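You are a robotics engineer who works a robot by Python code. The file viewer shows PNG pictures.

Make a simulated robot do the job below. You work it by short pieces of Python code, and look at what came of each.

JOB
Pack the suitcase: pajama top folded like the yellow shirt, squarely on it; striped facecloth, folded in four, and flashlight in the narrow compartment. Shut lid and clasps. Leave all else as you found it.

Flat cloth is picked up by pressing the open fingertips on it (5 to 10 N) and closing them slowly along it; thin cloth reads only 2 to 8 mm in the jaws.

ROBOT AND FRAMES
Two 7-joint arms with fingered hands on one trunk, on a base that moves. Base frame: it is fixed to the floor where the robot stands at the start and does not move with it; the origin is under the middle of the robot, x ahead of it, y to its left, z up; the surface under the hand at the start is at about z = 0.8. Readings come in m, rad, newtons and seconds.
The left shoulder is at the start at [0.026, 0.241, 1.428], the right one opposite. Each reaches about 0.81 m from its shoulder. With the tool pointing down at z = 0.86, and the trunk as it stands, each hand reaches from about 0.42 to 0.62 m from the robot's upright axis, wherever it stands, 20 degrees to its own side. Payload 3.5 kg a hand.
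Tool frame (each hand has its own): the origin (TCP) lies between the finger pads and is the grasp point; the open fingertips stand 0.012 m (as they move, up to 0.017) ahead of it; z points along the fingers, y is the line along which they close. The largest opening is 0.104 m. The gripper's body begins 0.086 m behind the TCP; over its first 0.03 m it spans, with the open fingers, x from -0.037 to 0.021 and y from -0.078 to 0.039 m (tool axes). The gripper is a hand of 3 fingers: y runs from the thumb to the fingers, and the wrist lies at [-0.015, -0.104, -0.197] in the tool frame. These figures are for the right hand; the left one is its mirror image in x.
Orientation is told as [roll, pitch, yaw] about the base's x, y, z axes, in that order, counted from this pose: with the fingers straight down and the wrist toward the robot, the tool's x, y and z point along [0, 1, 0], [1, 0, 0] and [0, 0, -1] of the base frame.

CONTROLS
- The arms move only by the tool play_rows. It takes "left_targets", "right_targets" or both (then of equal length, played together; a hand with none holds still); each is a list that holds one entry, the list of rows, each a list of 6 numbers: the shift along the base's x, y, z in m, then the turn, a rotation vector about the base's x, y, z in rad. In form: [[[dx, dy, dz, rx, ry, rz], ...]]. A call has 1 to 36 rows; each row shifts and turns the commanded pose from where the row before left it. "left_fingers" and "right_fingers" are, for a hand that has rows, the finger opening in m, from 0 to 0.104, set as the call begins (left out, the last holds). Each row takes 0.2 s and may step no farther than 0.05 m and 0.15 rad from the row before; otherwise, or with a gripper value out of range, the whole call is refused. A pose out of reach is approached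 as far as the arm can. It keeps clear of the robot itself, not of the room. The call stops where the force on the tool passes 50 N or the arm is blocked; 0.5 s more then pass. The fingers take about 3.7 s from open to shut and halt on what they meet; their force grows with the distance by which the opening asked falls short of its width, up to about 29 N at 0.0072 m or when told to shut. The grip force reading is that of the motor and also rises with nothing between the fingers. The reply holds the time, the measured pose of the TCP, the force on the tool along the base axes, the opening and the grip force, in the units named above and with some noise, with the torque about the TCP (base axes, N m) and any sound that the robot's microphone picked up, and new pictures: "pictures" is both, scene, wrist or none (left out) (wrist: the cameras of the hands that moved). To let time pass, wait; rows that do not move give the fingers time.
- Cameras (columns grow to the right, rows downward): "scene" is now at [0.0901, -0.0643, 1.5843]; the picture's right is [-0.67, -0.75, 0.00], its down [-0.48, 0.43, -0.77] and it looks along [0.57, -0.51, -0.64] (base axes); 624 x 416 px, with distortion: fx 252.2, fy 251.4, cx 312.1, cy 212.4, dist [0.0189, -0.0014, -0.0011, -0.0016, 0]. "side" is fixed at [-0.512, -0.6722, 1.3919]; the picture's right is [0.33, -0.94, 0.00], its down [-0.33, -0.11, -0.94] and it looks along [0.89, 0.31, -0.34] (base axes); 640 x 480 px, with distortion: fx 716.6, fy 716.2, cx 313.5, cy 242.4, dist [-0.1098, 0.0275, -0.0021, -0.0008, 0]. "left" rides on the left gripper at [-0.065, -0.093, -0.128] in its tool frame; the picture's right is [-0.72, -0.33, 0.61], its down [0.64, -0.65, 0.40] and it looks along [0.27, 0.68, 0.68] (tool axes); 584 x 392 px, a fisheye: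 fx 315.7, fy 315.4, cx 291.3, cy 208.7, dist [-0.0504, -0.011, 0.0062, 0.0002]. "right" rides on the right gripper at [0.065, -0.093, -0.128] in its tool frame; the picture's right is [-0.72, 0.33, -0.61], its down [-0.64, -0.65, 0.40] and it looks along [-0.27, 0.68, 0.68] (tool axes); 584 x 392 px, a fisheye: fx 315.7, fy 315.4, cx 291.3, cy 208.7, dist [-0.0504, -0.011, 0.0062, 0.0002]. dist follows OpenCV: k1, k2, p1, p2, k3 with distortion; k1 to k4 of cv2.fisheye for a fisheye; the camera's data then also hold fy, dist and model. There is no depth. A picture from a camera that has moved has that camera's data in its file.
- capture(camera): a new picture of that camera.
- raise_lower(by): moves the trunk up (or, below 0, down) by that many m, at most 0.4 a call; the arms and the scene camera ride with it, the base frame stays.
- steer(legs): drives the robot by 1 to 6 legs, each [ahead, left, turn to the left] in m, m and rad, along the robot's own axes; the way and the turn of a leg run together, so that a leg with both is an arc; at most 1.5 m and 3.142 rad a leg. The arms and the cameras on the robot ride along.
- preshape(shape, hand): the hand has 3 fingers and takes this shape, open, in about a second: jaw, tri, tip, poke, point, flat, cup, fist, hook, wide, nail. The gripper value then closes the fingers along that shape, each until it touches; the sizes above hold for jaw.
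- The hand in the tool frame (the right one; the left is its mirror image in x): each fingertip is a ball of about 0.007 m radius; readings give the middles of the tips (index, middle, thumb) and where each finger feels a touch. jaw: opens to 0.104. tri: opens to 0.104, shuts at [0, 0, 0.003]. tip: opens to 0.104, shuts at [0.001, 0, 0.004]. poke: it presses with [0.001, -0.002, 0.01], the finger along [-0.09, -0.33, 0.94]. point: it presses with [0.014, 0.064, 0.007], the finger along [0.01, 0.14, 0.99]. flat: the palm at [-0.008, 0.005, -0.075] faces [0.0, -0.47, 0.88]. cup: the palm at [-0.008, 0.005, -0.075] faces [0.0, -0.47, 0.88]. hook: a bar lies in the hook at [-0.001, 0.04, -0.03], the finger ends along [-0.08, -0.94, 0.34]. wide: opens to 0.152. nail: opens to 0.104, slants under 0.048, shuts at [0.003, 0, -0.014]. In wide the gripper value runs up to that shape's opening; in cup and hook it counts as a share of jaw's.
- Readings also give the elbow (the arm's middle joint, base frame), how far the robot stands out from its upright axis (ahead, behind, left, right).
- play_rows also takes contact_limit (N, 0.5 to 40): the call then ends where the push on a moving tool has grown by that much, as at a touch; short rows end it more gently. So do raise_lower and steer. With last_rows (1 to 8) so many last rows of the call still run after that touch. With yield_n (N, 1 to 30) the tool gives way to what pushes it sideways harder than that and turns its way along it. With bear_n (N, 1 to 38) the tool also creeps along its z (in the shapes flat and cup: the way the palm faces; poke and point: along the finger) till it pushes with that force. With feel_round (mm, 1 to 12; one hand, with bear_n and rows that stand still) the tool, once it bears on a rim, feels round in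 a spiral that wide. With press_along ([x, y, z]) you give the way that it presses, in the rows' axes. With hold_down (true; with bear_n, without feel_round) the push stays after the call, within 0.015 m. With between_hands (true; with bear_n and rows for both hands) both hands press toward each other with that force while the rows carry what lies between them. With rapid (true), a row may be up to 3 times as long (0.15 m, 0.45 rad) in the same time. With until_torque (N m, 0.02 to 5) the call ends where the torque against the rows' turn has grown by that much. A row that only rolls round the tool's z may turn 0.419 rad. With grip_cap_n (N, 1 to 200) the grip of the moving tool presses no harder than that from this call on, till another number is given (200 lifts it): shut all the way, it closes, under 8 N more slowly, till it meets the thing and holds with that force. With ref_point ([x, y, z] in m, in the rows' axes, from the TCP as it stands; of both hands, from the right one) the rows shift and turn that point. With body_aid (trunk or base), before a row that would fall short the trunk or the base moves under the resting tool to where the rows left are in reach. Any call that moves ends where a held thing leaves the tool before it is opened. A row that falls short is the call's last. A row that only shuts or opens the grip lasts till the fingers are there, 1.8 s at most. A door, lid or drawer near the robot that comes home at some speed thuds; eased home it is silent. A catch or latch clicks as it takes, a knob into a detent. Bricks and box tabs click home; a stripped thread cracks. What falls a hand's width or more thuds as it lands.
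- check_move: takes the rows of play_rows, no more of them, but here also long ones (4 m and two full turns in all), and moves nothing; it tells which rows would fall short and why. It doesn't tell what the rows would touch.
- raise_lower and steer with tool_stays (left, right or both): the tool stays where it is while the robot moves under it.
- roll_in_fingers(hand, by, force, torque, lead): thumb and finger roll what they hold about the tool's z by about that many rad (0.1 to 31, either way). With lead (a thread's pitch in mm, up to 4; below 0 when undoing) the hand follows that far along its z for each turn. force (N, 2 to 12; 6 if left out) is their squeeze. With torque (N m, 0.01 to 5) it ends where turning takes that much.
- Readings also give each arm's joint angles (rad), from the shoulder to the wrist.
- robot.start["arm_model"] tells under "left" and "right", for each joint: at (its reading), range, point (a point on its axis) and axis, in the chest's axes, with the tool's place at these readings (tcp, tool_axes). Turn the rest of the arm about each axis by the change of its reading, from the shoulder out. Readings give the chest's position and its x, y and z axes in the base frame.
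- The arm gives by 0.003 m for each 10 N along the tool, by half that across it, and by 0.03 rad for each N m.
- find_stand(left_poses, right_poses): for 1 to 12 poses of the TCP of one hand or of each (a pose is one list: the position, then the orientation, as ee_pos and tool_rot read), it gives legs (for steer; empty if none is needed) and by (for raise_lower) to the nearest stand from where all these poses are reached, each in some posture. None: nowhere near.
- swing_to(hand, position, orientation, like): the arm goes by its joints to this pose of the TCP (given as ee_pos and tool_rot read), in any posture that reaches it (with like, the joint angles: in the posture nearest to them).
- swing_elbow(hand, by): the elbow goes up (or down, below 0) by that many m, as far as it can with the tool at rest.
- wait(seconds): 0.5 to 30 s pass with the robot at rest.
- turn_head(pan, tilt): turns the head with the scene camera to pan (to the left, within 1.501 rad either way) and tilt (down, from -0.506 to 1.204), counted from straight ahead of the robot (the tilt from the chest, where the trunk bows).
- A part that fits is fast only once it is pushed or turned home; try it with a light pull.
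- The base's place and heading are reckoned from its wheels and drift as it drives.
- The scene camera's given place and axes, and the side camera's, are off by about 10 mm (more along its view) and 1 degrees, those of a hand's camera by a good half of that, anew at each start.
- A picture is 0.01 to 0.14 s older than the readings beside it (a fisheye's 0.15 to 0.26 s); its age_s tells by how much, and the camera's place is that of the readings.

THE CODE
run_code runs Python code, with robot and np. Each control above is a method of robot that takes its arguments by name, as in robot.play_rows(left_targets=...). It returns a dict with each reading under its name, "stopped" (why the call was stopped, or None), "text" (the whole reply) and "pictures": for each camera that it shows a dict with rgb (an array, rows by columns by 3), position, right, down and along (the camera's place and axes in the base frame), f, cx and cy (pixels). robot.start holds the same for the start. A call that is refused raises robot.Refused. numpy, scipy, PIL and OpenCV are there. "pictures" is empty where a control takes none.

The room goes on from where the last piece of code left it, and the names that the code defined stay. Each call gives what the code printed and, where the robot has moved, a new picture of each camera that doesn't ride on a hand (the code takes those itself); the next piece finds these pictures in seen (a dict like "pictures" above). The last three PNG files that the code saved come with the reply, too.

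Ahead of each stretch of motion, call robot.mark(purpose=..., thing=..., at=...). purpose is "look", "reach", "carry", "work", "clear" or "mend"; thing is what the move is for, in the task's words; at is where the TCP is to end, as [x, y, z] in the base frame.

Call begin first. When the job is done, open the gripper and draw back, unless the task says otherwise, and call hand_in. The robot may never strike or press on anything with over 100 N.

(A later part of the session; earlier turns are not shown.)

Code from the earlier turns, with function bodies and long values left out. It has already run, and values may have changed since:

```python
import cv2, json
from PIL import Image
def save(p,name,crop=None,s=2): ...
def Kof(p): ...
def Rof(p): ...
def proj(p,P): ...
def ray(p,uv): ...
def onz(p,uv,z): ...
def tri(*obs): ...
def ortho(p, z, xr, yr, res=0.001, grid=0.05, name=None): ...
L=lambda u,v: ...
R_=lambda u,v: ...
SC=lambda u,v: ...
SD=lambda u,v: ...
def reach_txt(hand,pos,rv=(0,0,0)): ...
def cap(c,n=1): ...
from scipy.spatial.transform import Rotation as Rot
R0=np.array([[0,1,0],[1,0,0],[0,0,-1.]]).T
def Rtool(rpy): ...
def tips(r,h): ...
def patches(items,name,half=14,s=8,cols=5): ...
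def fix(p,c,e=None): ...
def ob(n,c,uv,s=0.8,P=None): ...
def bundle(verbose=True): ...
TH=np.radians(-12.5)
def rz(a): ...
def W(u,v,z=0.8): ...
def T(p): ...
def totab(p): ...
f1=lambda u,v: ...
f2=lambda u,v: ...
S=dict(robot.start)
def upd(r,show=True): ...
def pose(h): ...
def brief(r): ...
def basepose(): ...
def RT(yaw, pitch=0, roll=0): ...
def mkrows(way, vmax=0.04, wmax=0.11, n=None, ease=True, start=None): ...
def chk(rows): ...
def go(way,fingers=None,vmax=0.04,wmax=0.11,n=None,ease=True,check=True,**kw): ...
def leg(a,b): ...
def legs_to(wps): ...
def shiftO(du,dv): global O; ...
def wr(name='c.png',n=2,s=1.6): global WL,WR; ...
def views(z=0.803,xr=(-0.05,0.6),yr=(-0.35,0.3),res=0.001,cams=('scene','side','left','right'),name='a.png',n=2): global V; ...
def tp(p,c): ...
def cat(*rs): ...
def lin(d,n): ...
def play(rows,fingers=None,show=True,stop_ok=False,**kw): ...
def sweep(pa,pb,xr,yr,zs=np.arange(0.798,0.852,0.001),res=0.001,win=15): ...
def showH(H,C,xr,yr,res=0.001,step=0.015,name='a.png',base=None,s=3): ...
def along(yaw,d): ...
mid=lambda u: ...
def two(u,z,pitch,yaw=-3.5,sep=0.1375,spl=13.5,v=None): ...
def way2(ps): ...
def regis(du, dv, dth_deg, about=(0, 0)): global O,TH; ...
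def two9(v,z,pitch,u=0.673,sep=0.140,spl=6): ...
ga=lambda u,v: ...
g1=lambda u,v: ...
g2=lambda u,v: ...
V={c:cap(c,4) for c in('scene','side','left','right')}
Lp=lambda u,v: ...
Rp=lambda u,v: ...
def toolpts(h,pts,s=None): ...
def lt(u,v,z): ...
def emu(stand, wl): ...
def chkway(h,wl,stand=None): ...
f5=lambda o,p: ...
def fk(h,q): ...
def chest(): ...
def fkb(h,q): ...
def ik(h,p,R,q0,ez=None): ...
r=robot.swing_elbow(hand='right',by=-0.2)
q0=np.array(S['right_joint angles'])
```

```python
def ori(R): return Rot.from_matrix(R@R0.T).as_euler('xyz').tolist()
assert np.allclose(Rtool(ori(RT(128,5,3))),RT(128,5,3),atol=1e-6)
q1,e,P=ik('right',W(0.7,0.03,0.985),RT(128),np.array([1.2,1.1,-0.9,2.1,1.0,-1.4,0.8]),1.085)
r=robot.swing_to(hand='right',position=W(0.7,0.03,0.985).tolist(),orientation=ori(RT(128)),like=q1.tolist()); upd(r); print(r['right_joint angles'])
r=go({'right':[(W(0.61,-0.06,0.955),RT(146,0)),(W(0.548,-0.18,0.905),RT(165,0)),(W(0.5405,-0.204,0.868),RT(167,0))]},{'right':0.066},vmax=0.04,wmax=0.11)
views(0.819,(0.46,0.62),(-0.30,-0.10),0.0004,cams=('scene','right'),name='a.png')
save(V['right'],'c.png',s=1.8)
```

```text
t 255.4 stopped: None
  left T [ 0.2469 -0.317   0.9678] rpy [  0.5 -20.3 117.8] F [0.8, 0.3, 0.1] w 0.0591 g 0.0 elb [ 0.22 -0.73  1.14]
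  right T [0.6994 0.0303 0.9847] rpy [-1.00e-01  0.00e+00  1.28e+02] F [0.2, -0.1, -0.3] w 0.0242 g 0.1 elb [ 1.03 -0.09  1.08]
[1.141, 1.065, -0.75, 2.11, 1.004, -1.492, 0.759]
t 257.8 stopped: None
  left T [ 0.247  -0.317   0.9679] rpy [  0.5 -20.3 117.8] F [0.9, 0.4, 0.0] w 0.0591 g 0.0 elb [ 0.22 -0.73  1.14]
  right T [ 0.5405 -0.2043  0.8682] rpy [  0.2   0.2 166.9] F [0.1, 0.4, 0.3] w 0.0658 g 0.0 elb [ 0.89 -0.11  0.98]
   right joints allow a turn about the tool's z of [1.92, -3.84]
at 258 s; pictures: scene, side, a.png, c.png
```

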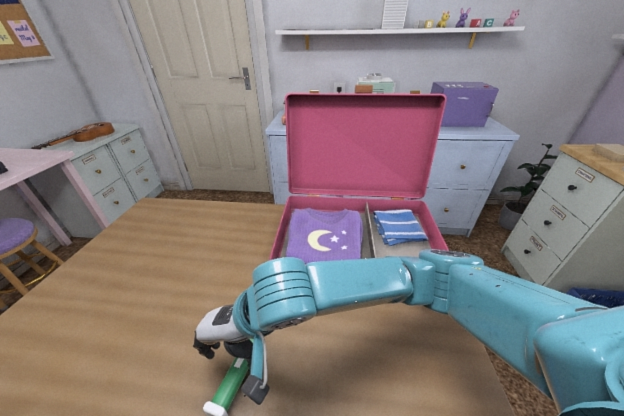

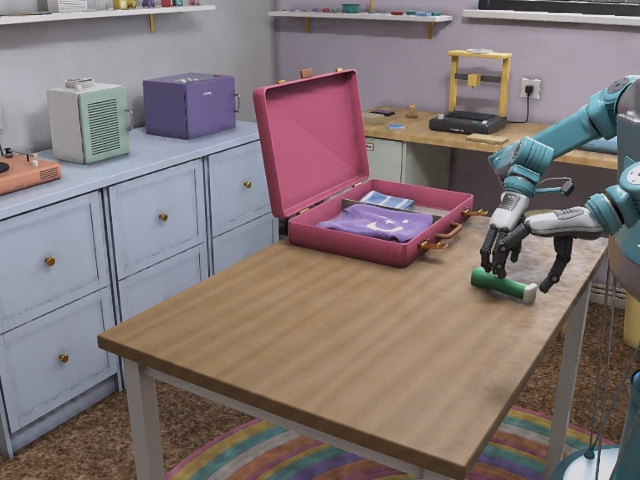

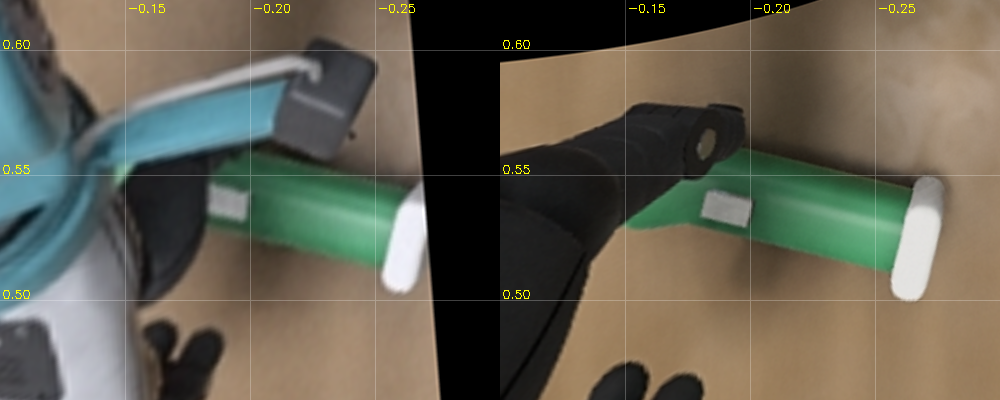

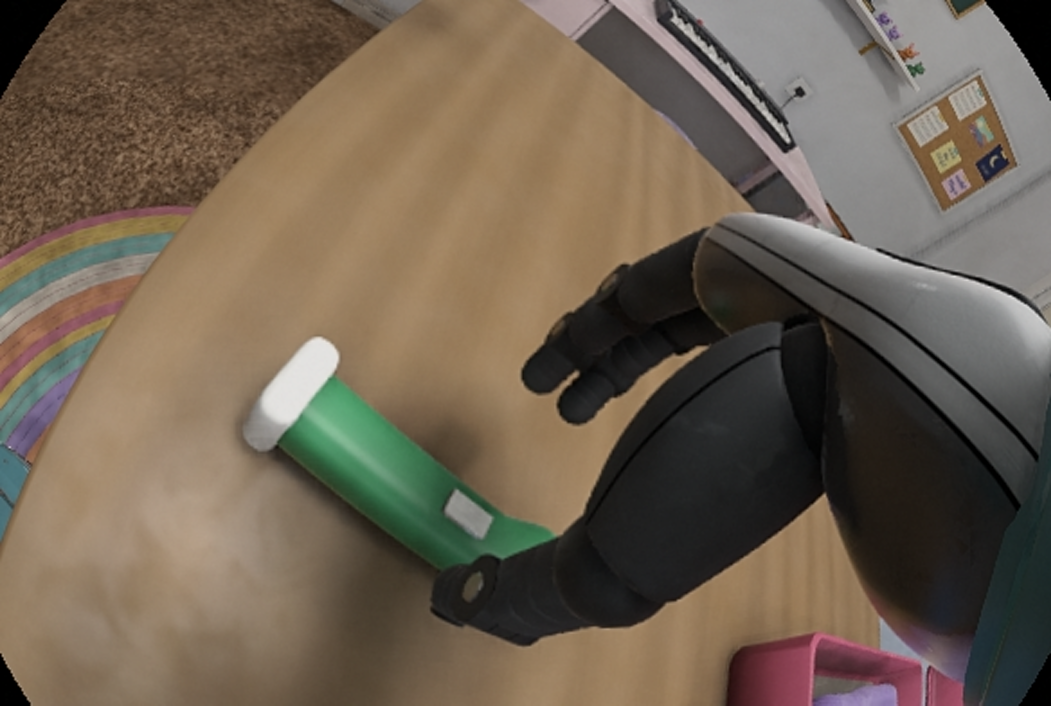

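```python
r=go({'right':[(W(0.5412,-0.2045,0.8192),RT(167.5,0))]},{'right':0.05},vmax=0.016)
r=play({'right':np.zeros((5,6))},{'right':0.0},grip_cap_n=18)
print(r['text'][r['text'].find('right_ee_pos'):][:700])
save(cap('right',2),'c.png',s=1.8)
```

```text
t 259.4 stopped: None
  left T [ 0.247 -0.317  0.968] rpy [  0.5 -20.4 117.8] F [0.3, 0.6, -0.3] w 0.0591 g 0.0 elb [ 0.22 -0.73  1.14]
  right T [ 0.5414 -0.2044  0.8196] rpy [ -0.3   0.  167.5] F [0.3, -0.5, 0.4] w 0.0497 g 0.0 elb [ 0.9  -0.12  0.96]
   right joints allow a turn about the tool's z of [0.873, -3.665]
t 261.8 stopped: None
  left T [ 0.247 -0.317  0.968] rpy [  0.5 -20.4 117.8] F [0.7, 0.4, -0.1] w 0.0591 g 0.0 elb [ 0.22 -0.73  1.14]
  right T [ 0.5414 -0.2045  0.8194] rpy [ -0.2   0.  167.3] F [0.0, -0.6, 0.6] w 0.0216 g 18.5 elb [ 0.9  -0.12  0.96]
   left_mean force [0.74, 0.36, -0.06]
   right_mean force [0.05, -0.5, 0.58]
   right_touch [[0.0065, 0.0125, 0.0037], [-0.0092, 0.0116, 0.0039], [-0.0002, -0.0153, 0.0035]]
   right joints allow a turn about the tool's z of [0.873, -3.665]
right_ee_pos: [0.86, -0.6084, 0.8194]
right_tool_rot: [-0.003, 0.0, 2.686]
right_force: [0.0, -0.6, 0.6]
right_mean force: [0.05, -0.5, 0.58]
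right_ft_torque: [0.06, -0.04, -0.04]
right_gripper_width: 0.0216
right_finger_force: 18.5
right_shape: jaw
right_fingertips: [[0.0071, 0.0164, 0.0033], [-0.0102, 0.0168, 0.0035], [0.0004, -0.02, 0.0033]]
right_touch: [[0.0065, 0.0125, 0.0037], [-0.0092, 0.0116, 0.0039], [-0.0002, -0.0153, 0.0035]]
right_joint angles: [0.923, 0.541, -1.229, 2.164, 0.529, -1.302, 0.654]
right_elbow: [1.233, -0.61, 0.965]
right joints allow a turn about the tool's z of: [0.873, -3.665]
trunk travel left (down, up): [-0.254, 0.5]
robot x, y, heading: [0.9814, -0.9963, 1.9
at 262 s; pictures: scene, side, c.png
```

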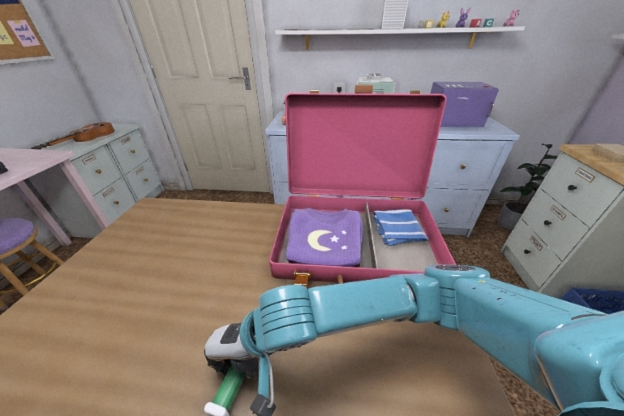

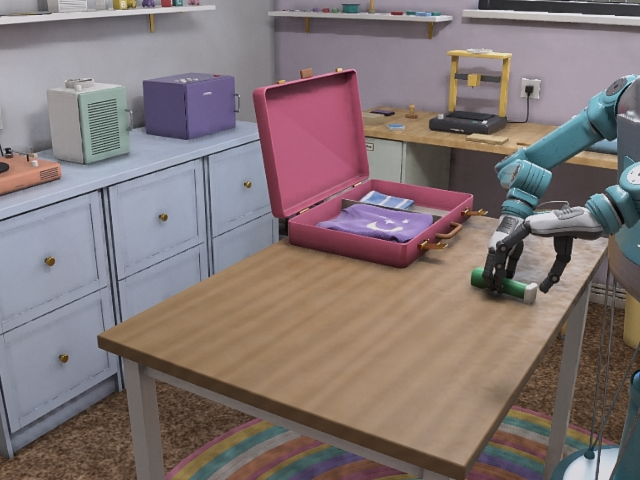

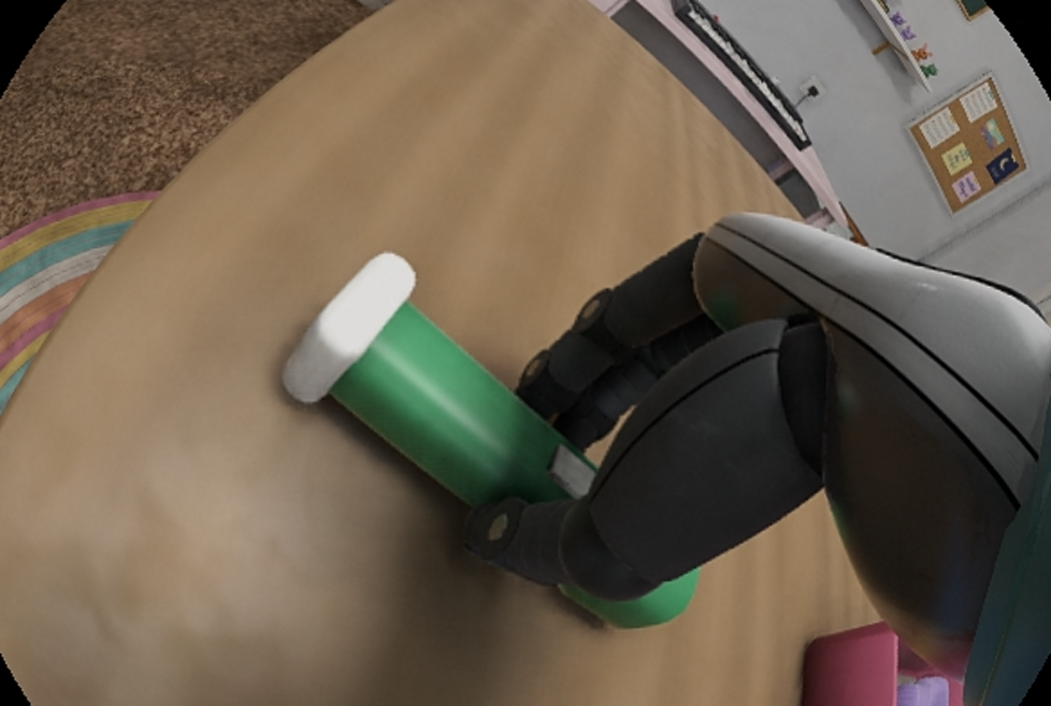

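```python
robot.mark(purpose='carry',thing='flashlight',at=W(0.902,0.105,0.828).tolist())
r=go({'right':[(W(0.545,-0.195,0.865),RT(166,0)),(W(0.61,-0.07,0.925),RT(147,0)),(W(0.76,0.06,0.935),RT(120,0)),(W(0.885,0.103,0.915),RT(102,0)),(W(0.902,0.105,0.885),RT(99,0))]},vmax=0.035,wmax=0.1)
print(r['right_joint angles'],r.get('right_touch'))
views(0.882,(0.78,1.03),(-0.02,0.2),0.0005,cams=('scene','right'),name='a.png')
save(V['right'],'c.png',s=1.8); save(V['scene'],'b.png',crop=(320,140,520,310),s=5)
```

```text
t 266.0 stopped: None
  left T [ 0.2471 -0.3169  0.968 ] rpy [  0.5 -20.4 117.8] F [0.6, 0.4, -0.2] w 0.0591 g 0.0 elb [ 0.22 -0.73  1.14]
  right T [0.9025 0.1048 0.8849] rpy [ 0.1  0.  99.2] F [-0.1, -0.3, -0.7] w 0.0212 g 18.0 elb [ 1.14 -0.17  1.16]
   right_touch [[0.0068, 0.0117, 0.0036], [-0.0102, 0.0117, 0.004], [0.0012, -0.0147, 0.0035]]
   right joints allow a turn about the tool's z of [2.443, -3.316]
[0.691, 1.606, -0.803, 1.977, 0.899, -0.92, 1.096] [[0.0068, 0.0117, 0.0036], [-0.0102, 0.0117, 0.004], [0.0012, -0.0147, 0.0035]]
at 266 s; pictures: scene, side, a.png, c.png, b.png
```

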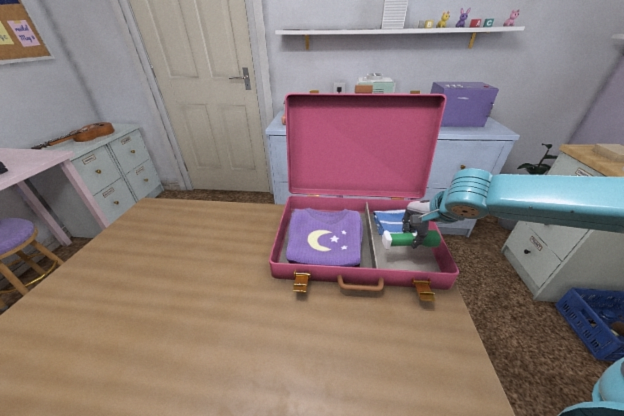

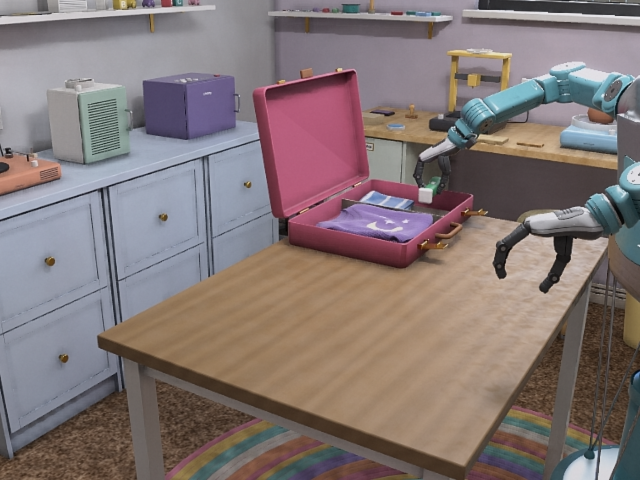

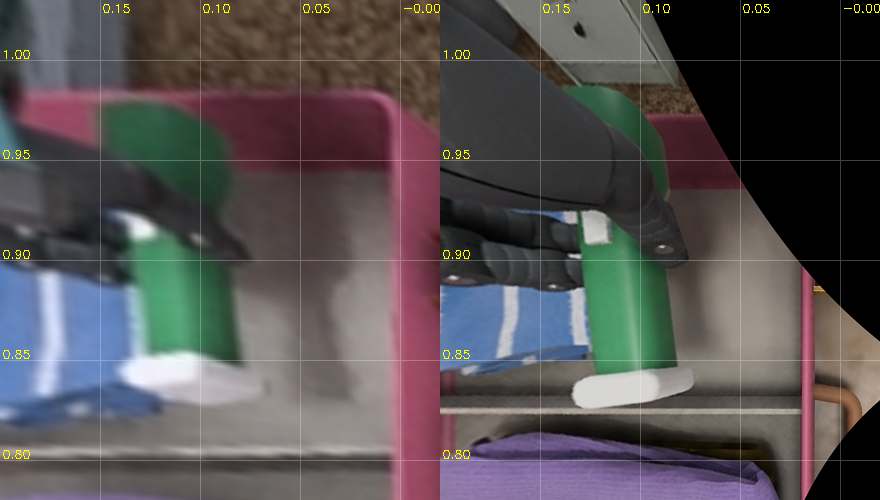

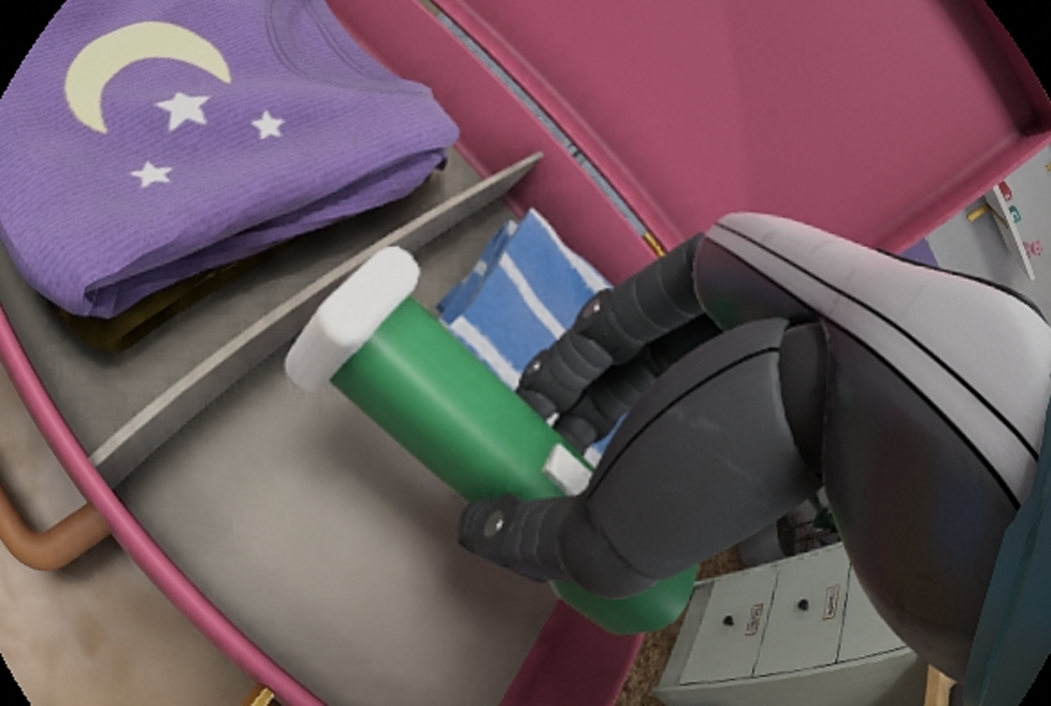

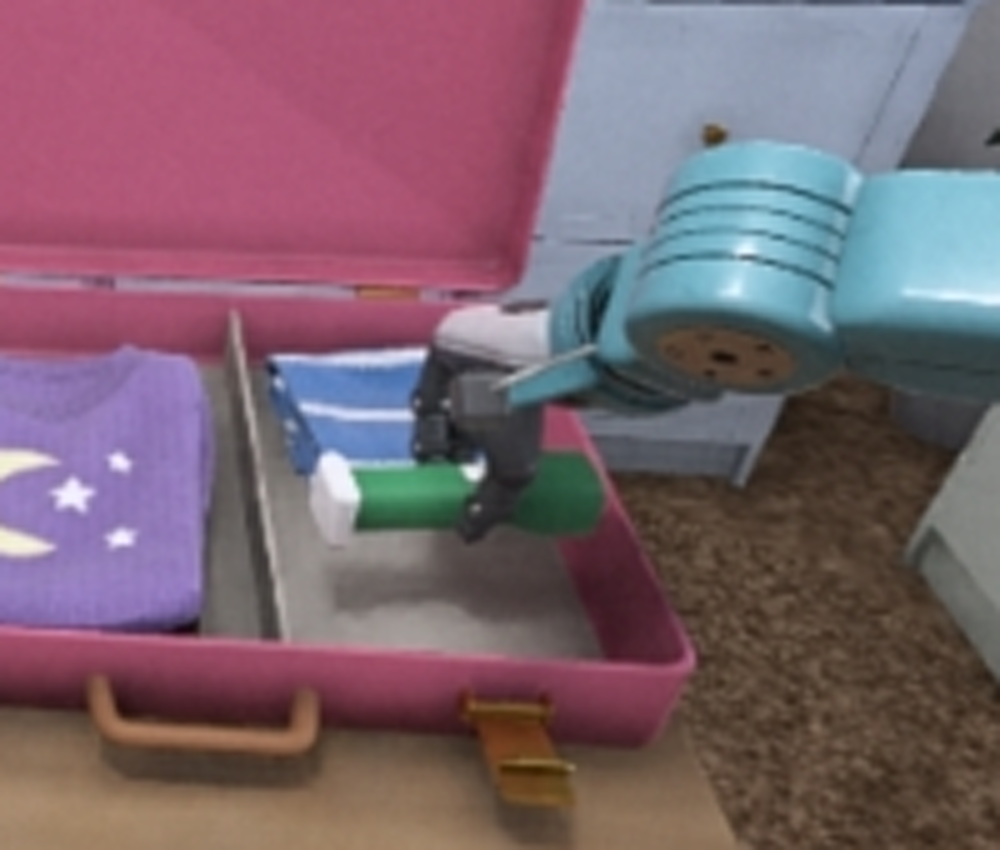

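```python
r=go({'right':[(W(0.901,0.104,0.838),RT(99,0))]},vmax=0.016)
r=play({'right':lin([0,0,-0.018],9)},contact_limit=3.5,stop_ok=True)
print(r['right_joint angles'],r.get('right_touch'),r['right_ft_torque'])
save(cap('right',2),'c.png',s=1.8)
```

```text
t 267.3 stopped: None
  left T [ 0.2471 -0.3168  0.968 ] rpy [  0.5 -20.4 117.7] F [0.8, 0.7, -0.2] w 0.0591 g 0.1 elb [ 0.22 -0.73  1.14]
  right T [0.9006 0.1044 0.8381] rpy [ 0.   0.  99.2] F [0.2, 0.1, -0.6] w 0.0212 g 18.0 elb [ 1.13 -0.16  1.14]
   right_touch [[0.0068, 0.0117, 0.0037], [-0.0097, 0.0119, 0.0046], [0.0002, -0.0157, 0.0035]]
   right joints allow a turn about the tool's z of [2.443, -0.349]
t 269.8 stopped: stopped in row 9 (right hand): the force on the tool changed by as much as was asked; the commanded pose now lies on the row's line, as far along as the tool got
  left T [ 0.247  -0.3171  0.9679] rpy [  0.5 -20.3 117.7] F [0.9, 0.7, 0.4] w 0.0591 g 0.2 elb [ 0.22 -0.73  1.14]
  right T [0.9006 0.1046 0.8241] rpy [ 0.   0.  99.2] F [0.0, -0.8, 0.7] w 0.0214 g 17.6 elb [ 1.13 -0.16  1.13]
   right_touch [[0.0068, 0.0119, 0.0041], [-0.0098, 0.0122, 0.005], [0.001, -0.0153, 0.0031]]
   right joints allow a turn about the tool's z of [2.443, -0.349]
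   stopped in row 9 (right hand) the force on the tool changed by as much as was asked; the commanded pose now lies on the row's line, as far along as the tool got
[0.611, 1.508, -0.864, 1.902, 0.726, -0.84, 1.187] [[0.0068, 0.0119, 0.0041], [-0.0098, 0.0122, 0.005], [0.001, -0.0153, 0.0031]] [0.07, 0.0, 0.0]
at 270 s; pictures: scene, side, c.png
```

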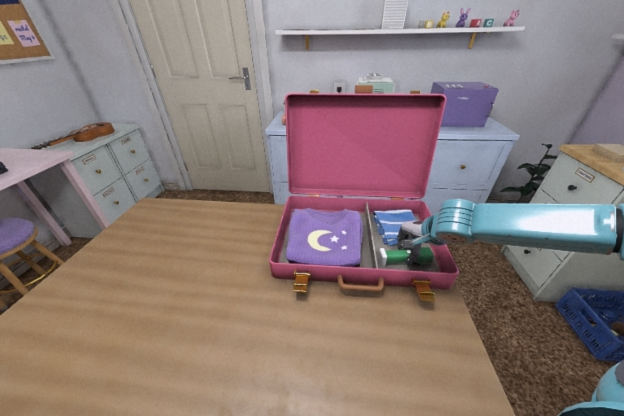

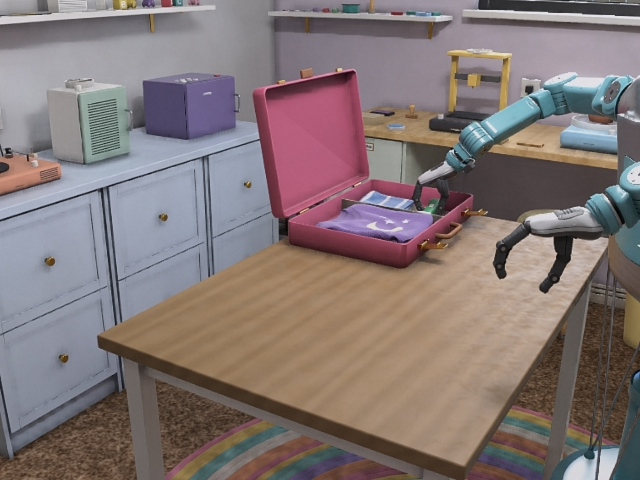

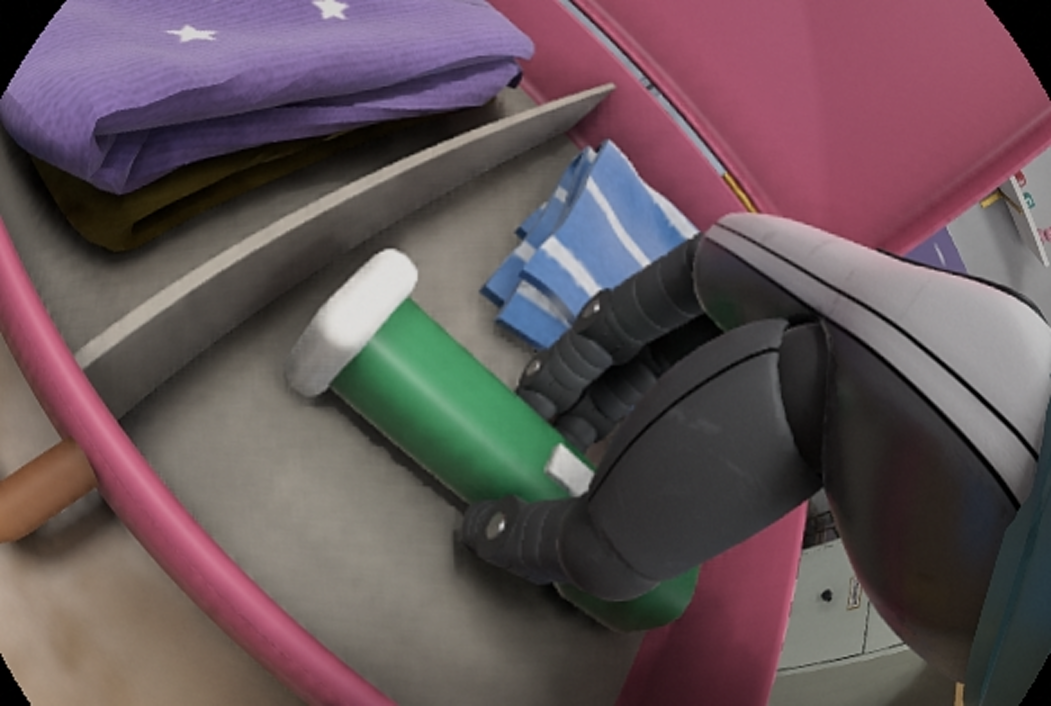

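```python
robot.mark(purpose='clear',thing='flashlight',at=W(0.895,0.11,0.92).tolist())
r=play({'right':np.zeros((2,6))},{'right':0.044},grip_cap_n=200)
r=go({'right':[(W(0.9006,0.105,0.865),RT(99,0)),(W(0.885,0.125,0.94),RT(98,14))]},vmax=0.03)
print(r['right_joint angles'])
SCp=cap('scene',6);SDp=cap('side',6);WR=cap('right',3)
save(WR,'c.png',s=1.8)
a=cv2.resize(SCp['rgb'][75:125,275:460],None,fx=7,fy=7,interpolation=cv2.INTER_CUBIC)
b=cv2.resize(SDp['rgb'][55:115,240:370],None,fx=10,fy=10,interpolation=cv2.INTER_CUBIC)[:,:a.shape[1]]
Image.fromarray(np.vstack([a,b])).save('a.png')
save(SDp,'b.png',crop=(405,190,500,265),s=12)
```

```text
t 271.3 stopped: None
  left T [ 0.247 -0.317  0.968] rpy [  0.5 -20.4 117.8] F [0.8, 0.7, 0.0] w 0.0591 g 0.1 elb [ 0.22 -0.73  1.14]
  right T [0.9007 0.1035 0.8241] rpy [ 0.   0.  99.2] F [0.2, -0.3, 0.1] w 0.0435 g 0.1 elb [ 1.13 -0.16  1.13]
   left_mean force [0.88, 0.62, 0.27]
   right_mean force [0.19, -0.41, 0.34]
   right joints allow a turn about the tool's z of [2.443, -0.349]
t 273.2 stopped: None
  left T [ 0.2471 -0.3168  0.968 ] rpy [  0.5 -20.3 117.7] F [1.0, 0.5, 0.2] w 0.0591 g 0.0 elb [ 0.22 -0.73  1.14]
  right T [0.8846 0.1259 0.9397] rpy [ -0.1 -14.1  98.1] F [0.2, -1.0, 0.7] w 0.0435 g 0.0 elb [ 1.14 -0.17  1.17]
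   right joints allow a turn about the tool's z of [2.094, -0.524]
[0.703, 1.649, -0.766, 2.103, 0.618, -0.939, 1.34]
at 273 s; pictures: scene, side, c.png, a.png, b.png
```

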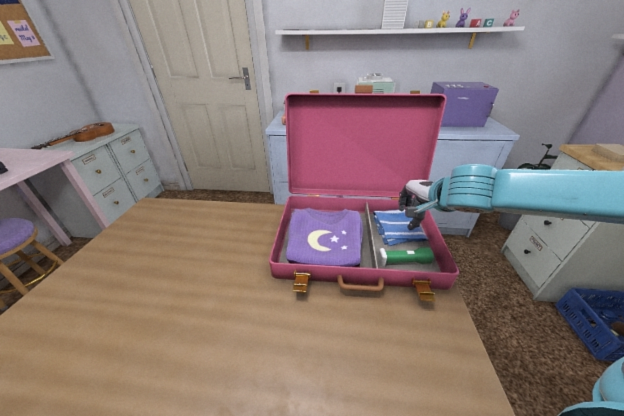

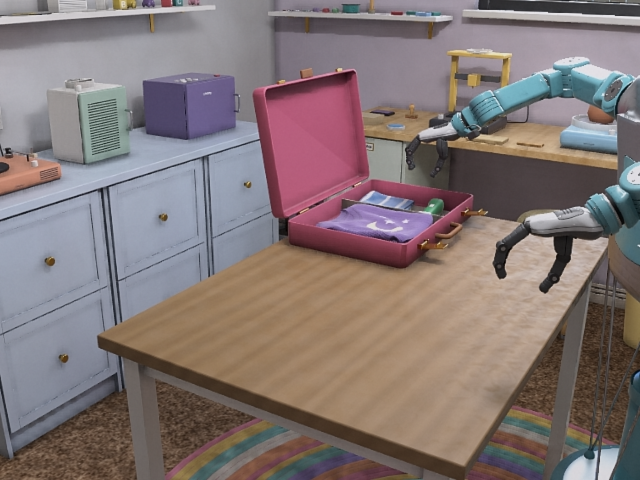

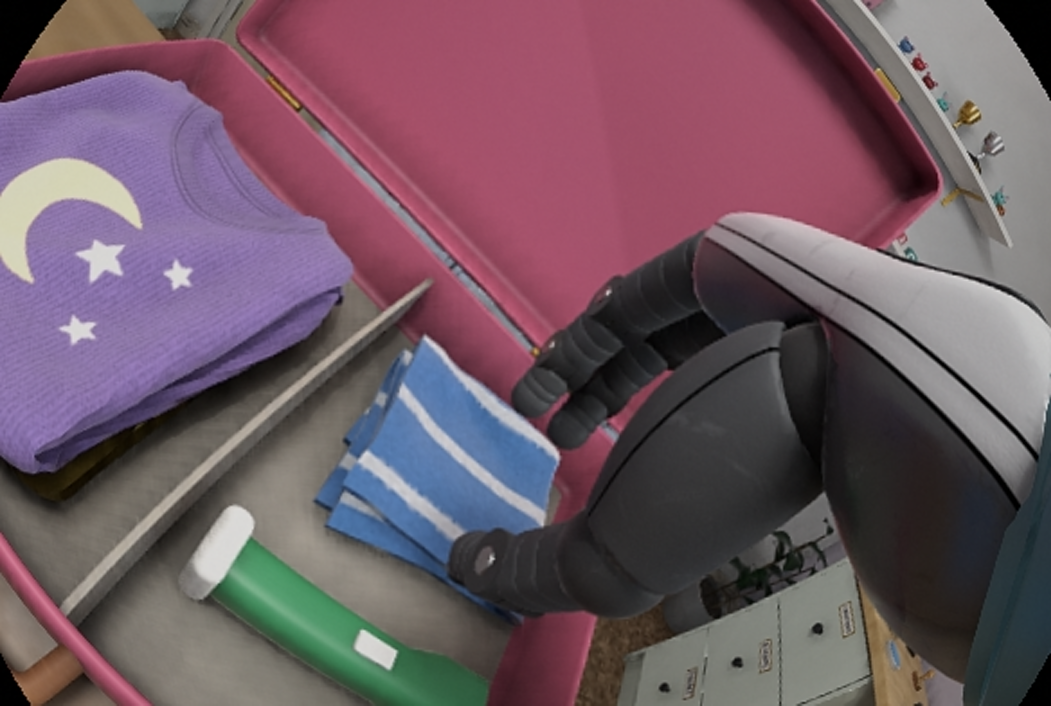

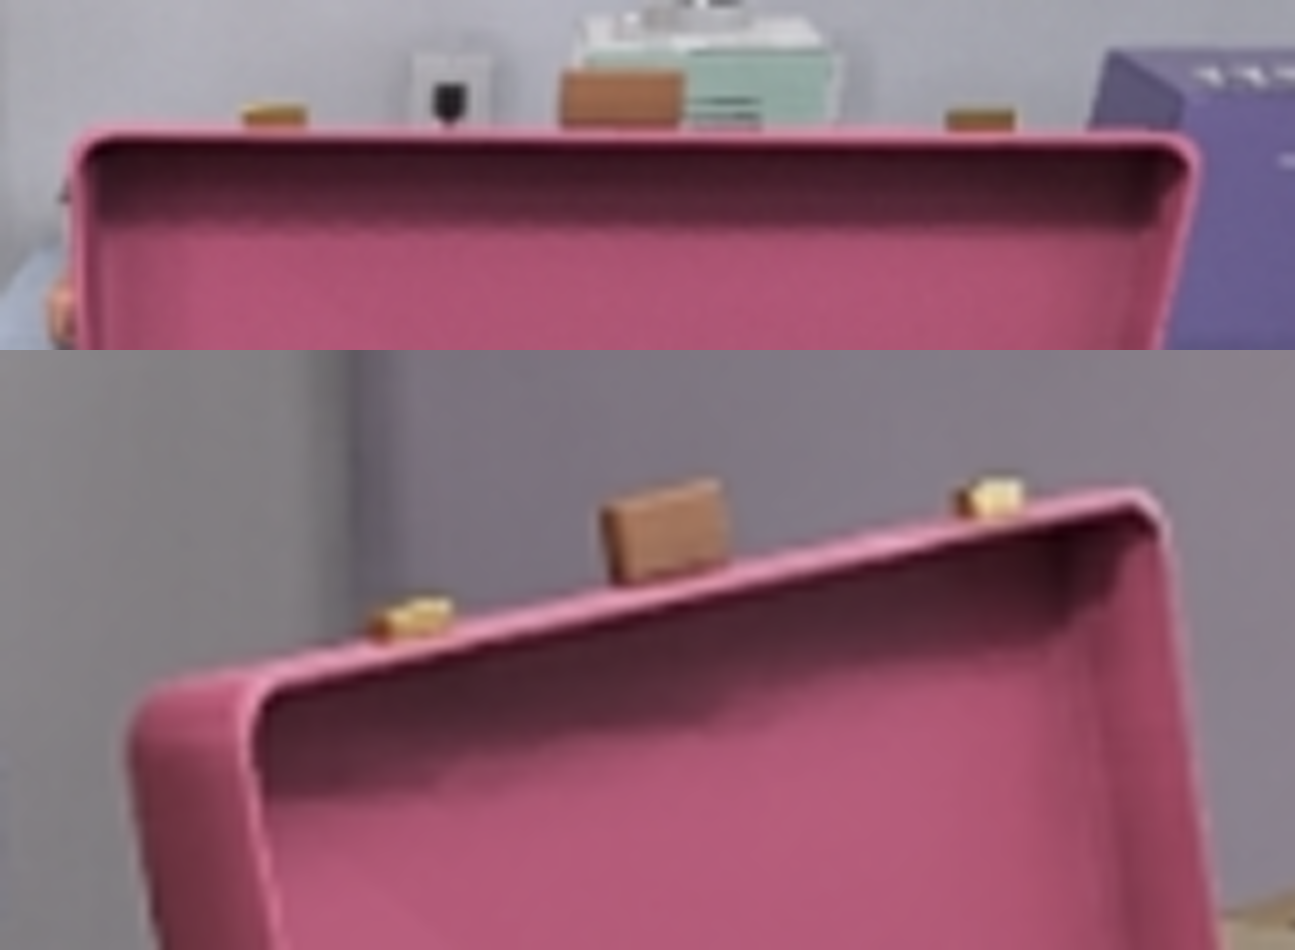

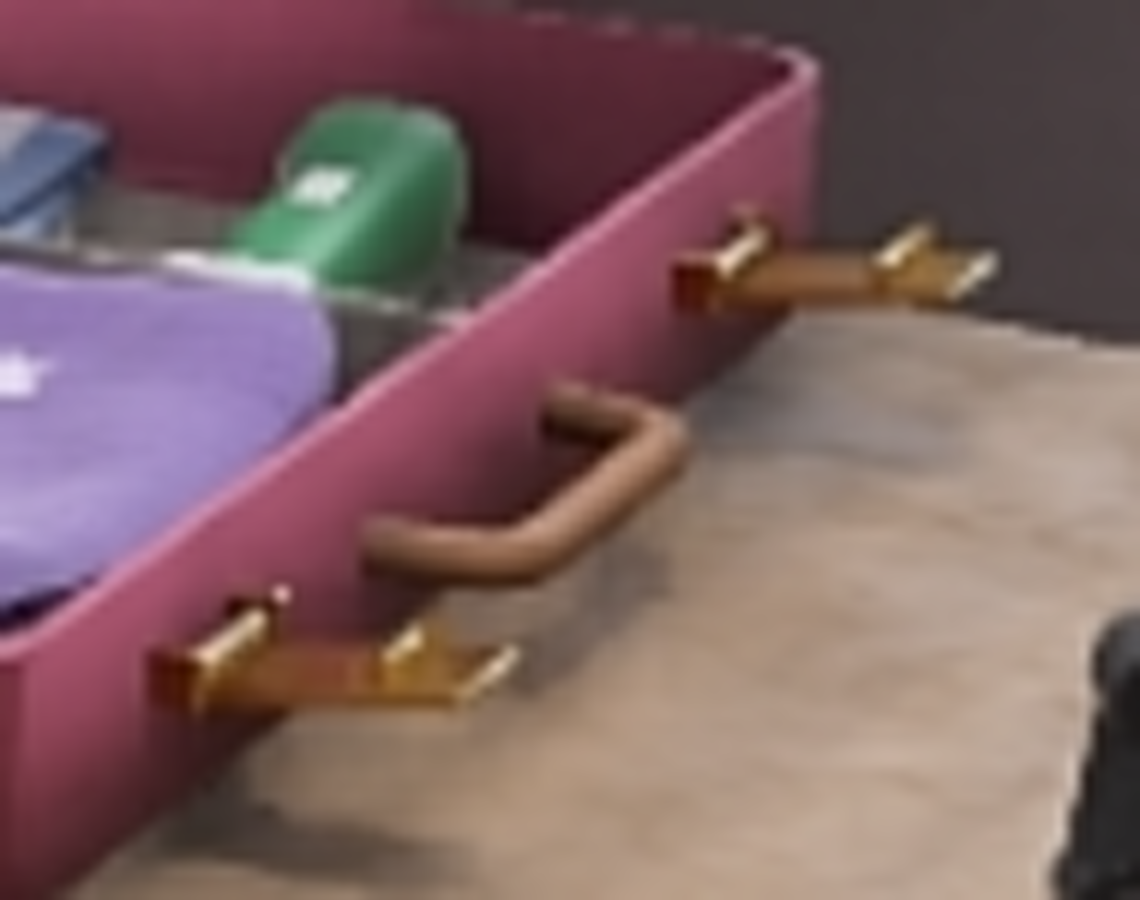

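```python
sc=tp(SCp,'scene'); rr=tp(WR,'right'); sd=tp(SDp,'side')
A_=lambda x,y:(275+(x+.5)/7-.5,75+(y+.5)/7-.5); B_=lambda x,y:(240+(x+.5)/10-.5,55+(y-350+.5)/10-.5); C_=lambda x,y:((x+.5)/1.8-.5,(y+.5)/1.8-.5)
print('tab L',tri((sc,A_(563,73)),(sd,B_(612,506))))
print('tab R',tri((sc,A_(683,73)),(sd,B_(722,483))))
print('stud L',tri((sc,A_(275,110)),(sd,B_(420,610))))
print('stud R',tri((sc,A_(982,112)),(sd,B_(997,487))), tri((sc,A_(982,112)),(rr,C_(892,82))))
print('rim L',tri((sc,A_(85,143)),(sd,B_(252,692))))
print('rim R',tri((sc,A_(1187,145)),(sd,B_(1150,503))), tri((sc,A_(1187,145)),(rr,C_(940,185))))
save(SCp,'a.png',crop=(270,180,470,315),s=6)
save(SDp,'b.png',crop=(250,160,400,260),s=8)
```

```text
tab L (array([0.7457, 0.4101, 1.1846]), array([0.0009, 0.0009]))
tab R (array([0.7932, 0.4073, 1.1856]), array([0.0008, 0.0008]))
stud L (array([0.6303, 0.3899, 1.1734]), array([0.0009, 0.0009]))
stud R (array([0.9091, 0.3928, 1.1745]), array([0.0013, 0.0013])) (array([0.9094, 0.3883, 1.1769]), array([0.0016, 0.0016]))
rim L (array([0.553 , 0.3834, 1.1627]), array([0.0006, 0.0006]))
rim R (array([0.9889, 0.3898, 1.1631]), array([0.0019, 0.0019])) (array([0.9907, 0.3922, 1.1646]), array([0.001, 0.001]))
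at 273 s; pictures: a.png, b.png
```

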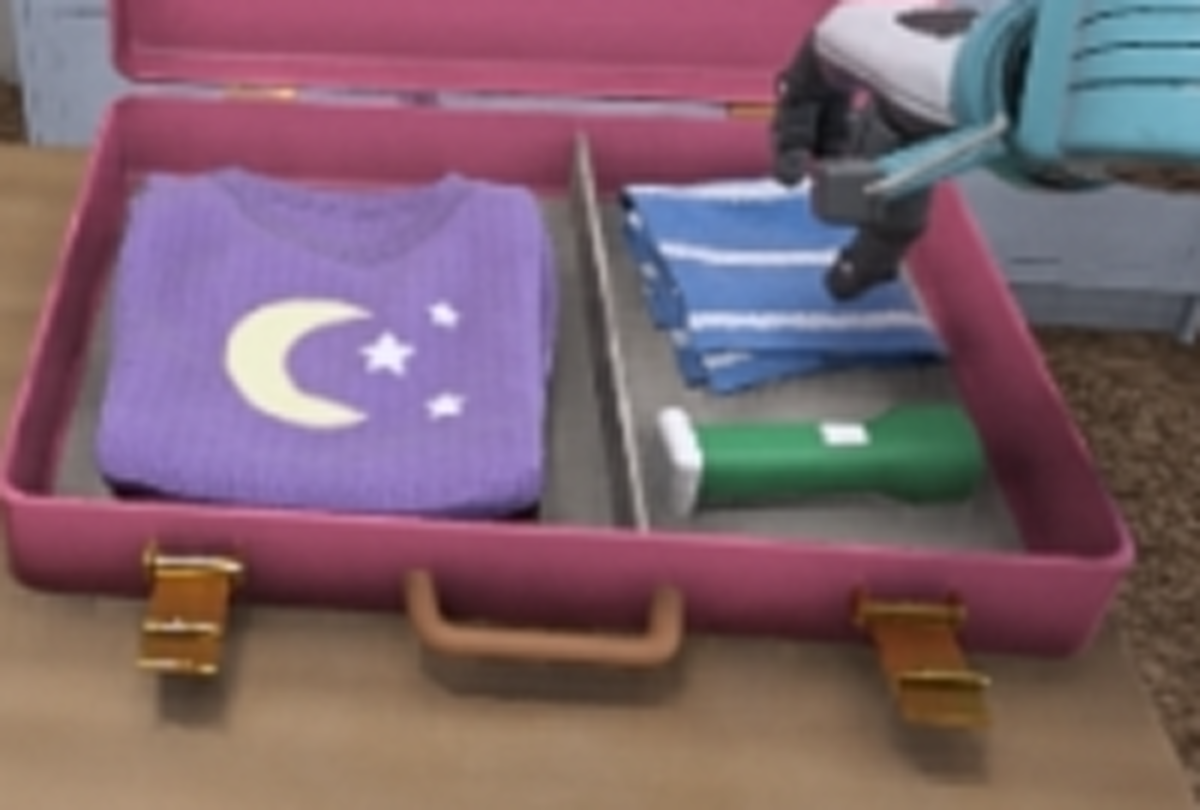

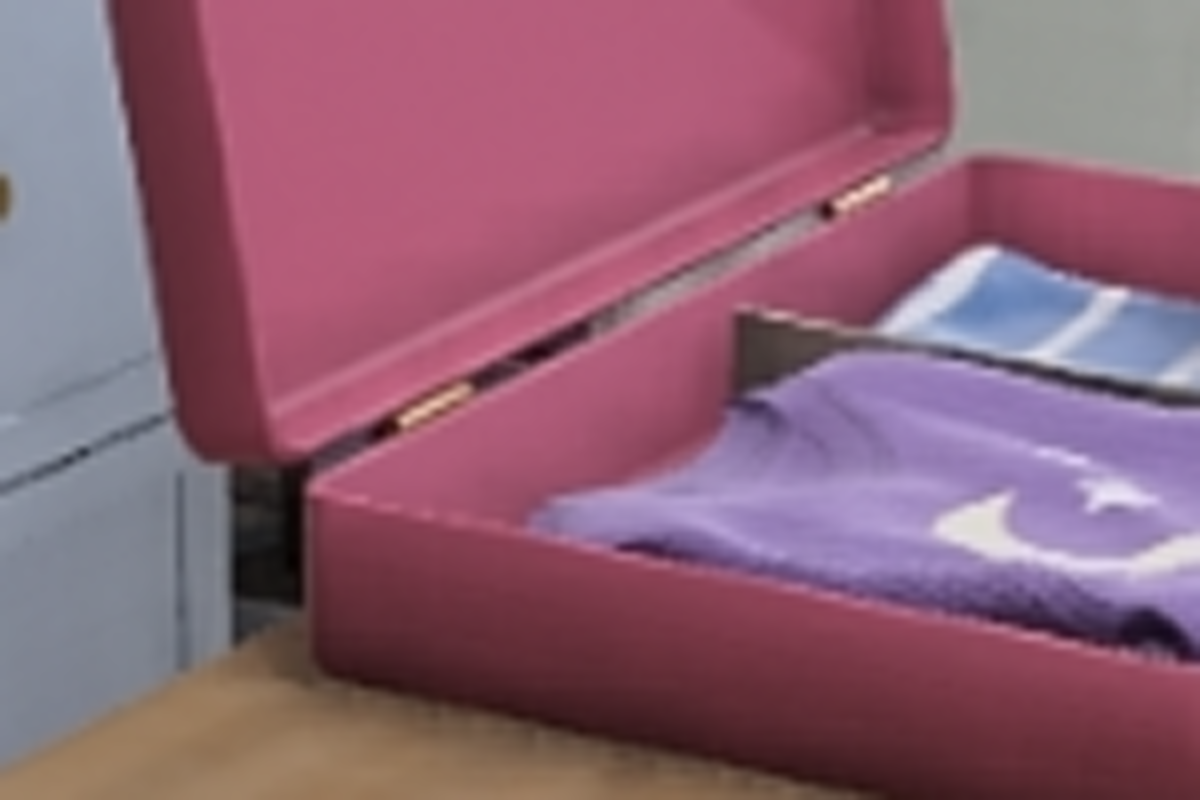

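```python
D_=lambda x,y:(270+(x+.5)/6-.5,180+(y+.5)/6-.5); E_=lambda x,y:(250+(x+.5)/8-.5,160+(y+.5)/8-.5); G_=lambda x,y:(405+(x+.5)/12-.5,190+(y+.5)/12-.5)
print('hinge L',tri((sc,D_(260,93)),(sd,E_(430,410))),tri((sc,D_(260,93)),(rr,C_(283,93))),tri((sd,E_(430,410)),(rr,C_(283,93))))
print('hinge R',tri((sc,D_(760,110)),(sd,E_(858,198))))
print('clasp L hinge',tri((sc,D_(196,567)),(sd,G_(232,640))),'tip',tri((sc,D_(178,666)),(sd,G_(492,672))),'hook',tri((sc,D_(183,627)),(sd,G_(403,640))))
print('clasp R hinge',tri((sc,D_(912,610)),(sd,G_(742,252))),'tip',tri((sc,D_(948,720)),(sd,G_(975,272))),'hook',tri((sc,D_(945,680)),(sd,G_(903,245))))
print('rim corners',tri((sc,D_(1130,555)),(sd,G_(812,68))))
HG=np.array([0.3275,0.861]); UT=0.7695
def lidpt(a,r,d,u=None):
    a=np.radians(a); p=HG+r*np.array([-np.cos(a),np.sin(a)])+d*np.array([np.sin(a),np.cos(a)]); return np.array([UT if u is None else u,p[0],p[1]])
def lidrd(a,p):
    a=np.radians(a); q=np.array(p[1:])-HG; return np.array([q@[-np.cos(a),np.sin(a)],q@[np.sin(a),np.cos(a)]])
def at_tip(p,R,w,which='f'):
    o=np.array([-0.0025,w/2+0.007,0.0035]) if which=='f' else np.array([0,-w/2-0.008,0.003])
    return (W(*p)-R@o,R)
print(lidrd(101,[0,0.4087,1.185]),lidrd(101,[0,0.387,1.165]))
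for pt in (40,45,50,55):
    wl=[(W(0.83,0.2,1.08),RT(95,32)),at_tip(lidpt(101,0.352,-0.02),RT(92,pt),0.05),at_tip(lidpt(101,0.35,0.035),RT(92,pt),0.05),at_tip(lidpt(101,0.326,0.035),RT(92,pt),0.05),at_tip(lidpt(92,0.326,0.031),RT(91,30),0.05),at_tip(lidpt(83,0.326,0.031),RT(90,13),0.05),(W(*lidpt(60,0.323,0.021)),RT(90,30)),(W(*lidpt(45,0.323,0.021)),RT(90,45))]
    print(pt,chkway('right',[(T(p),R) for p,R in wl])[:250])
```

```text
hinge L (array([0.6316, 0.3321, 0.8587]), array([0.0006, 0.0006])) (array([0.6323, 0.3271, 0.8635]), array([0.0007, 0.0007])) (array([0.6295, 0.3311, 0.8604]), array([0.0016, 0.0016]))
hinge R (array([0.9094, 0.3337, 0.8601]), array([0.0013, 0.0013]))
clasp L hinge (array([0.6337, 0.0093, 0.8361]), array([0.0003, 0.0003])) tip (array([ 0.6333, -0.0425,  0.8405]), array([0.001, 0.001])) hook (array([ 0.6331, -0.0254,  0.8429]), array([0.0001, 0.0001]))
clasp R hinge (array([0.9169, 0.0134, 0.8349]), array([0.0003, 0.0003])) tip (array([ 0.9149, -0.0396,  0.8398]), array([0.0001, 0.0001])) hook (array([ 0.9178, -0.0229,  0.8417]), array([0.0005, 0.0005]))
rim corners (array([0.9987, 0.0299, 0.8541]), array([0.0019, 0.0019]))
[0.3335409  0.01788601] [0.3097678  0.00040088]
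40 every row is in reach
right fingertips at the last pose, as now bent (base frame): [[1.156, -0.328, 1.122], [1.173, -0.332, 1.122], [1.152, -0.37, 1.081]]
45 every row is in reach
right fingertips at the last pose, as now bent (base frame): [[1.156, -0.328, 1.122], [1.172, -0.332, 1.122], [1.152, -0.37, 1.081]]
50 every row is in reach
right fingertips at the last pose, as now bent (base frame): [[1.156, -0.328, 1.122], [1.173, -0.332, 1.122], [1.152, -0.37, 1.081]]
55 every row is in reach
right fingertips at the last pose, as now bent (base frame): [[1.156, -0.328, 1.122], [1.173, -0.332, 1.121], [1.152, -0.37, 1.08]]
at 273 s; pictures: scene, side
```

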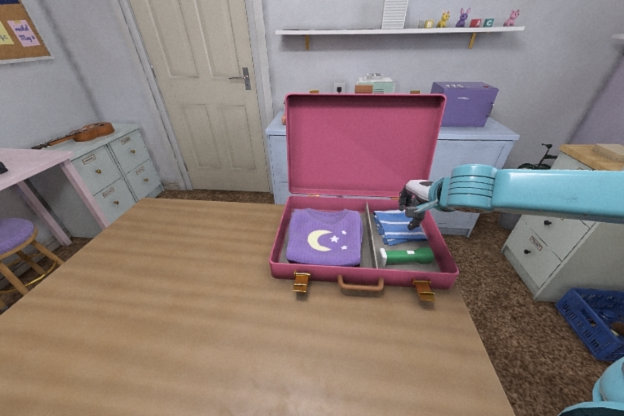

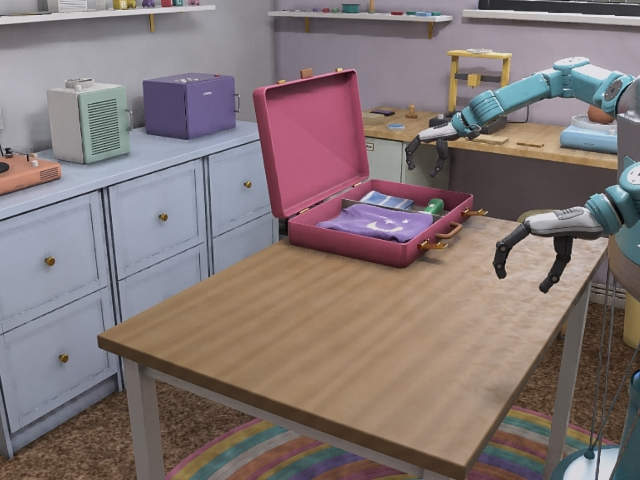

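```python
HG=np.array([0.331,0.860])
robot.mark(purpose='reach',thing='lid (its tab)',at=W(*lidpt(100,0.323,0.0)).tolist())
r=go({'right':[(W(0.84,0.2,1.06),RT(95,28)),at_tip(lidpt(100,0.335,-0.075),RT(92,38),0.07),at_tip(lidpt(100,0.351,-0.02),RT(92,41),0.07)]},{'right':0.07},vmax=0.038)
print(r['right_joint angles'],[lidrd(100,T(t)).round(4) for t in tips(r,'right')])
WR=cap('right',3);SDp=cap('side',4)
save(WR,'c.png',s=2); save(SDp,'a.png',crop=(250,30,410,130),s=7)
```

```text
t 276.2 stopped: None
  left T [ 0.247 -0.317  0.968] rpy [  0.5 -20.4 117.7] F [0.9, 0.7, 0.3] w 0.0591 g 0.0 elb [ 0.22 -0.73  1.14]
  right T [0.7687 0.3378 1.1843] rpy [  0.4 -41.   91.5] F [-0.6, -1.2, 2.8] w 0.069 g 0.0 elb [ 0.94 -0.06  1.12]
   right joints allow a turn about the tool's z of [1.047, -1.222]
[1.492, 0.787, -0.681, 1.222, 0.215, -1.073, 0.726] [array([ 0.3509, -0.0206]), array([ 0.3507, -0.0199]), array([ 0.2852, -0.0747])]
at 276 s; pictures: scene, side, c.png, a.png
```

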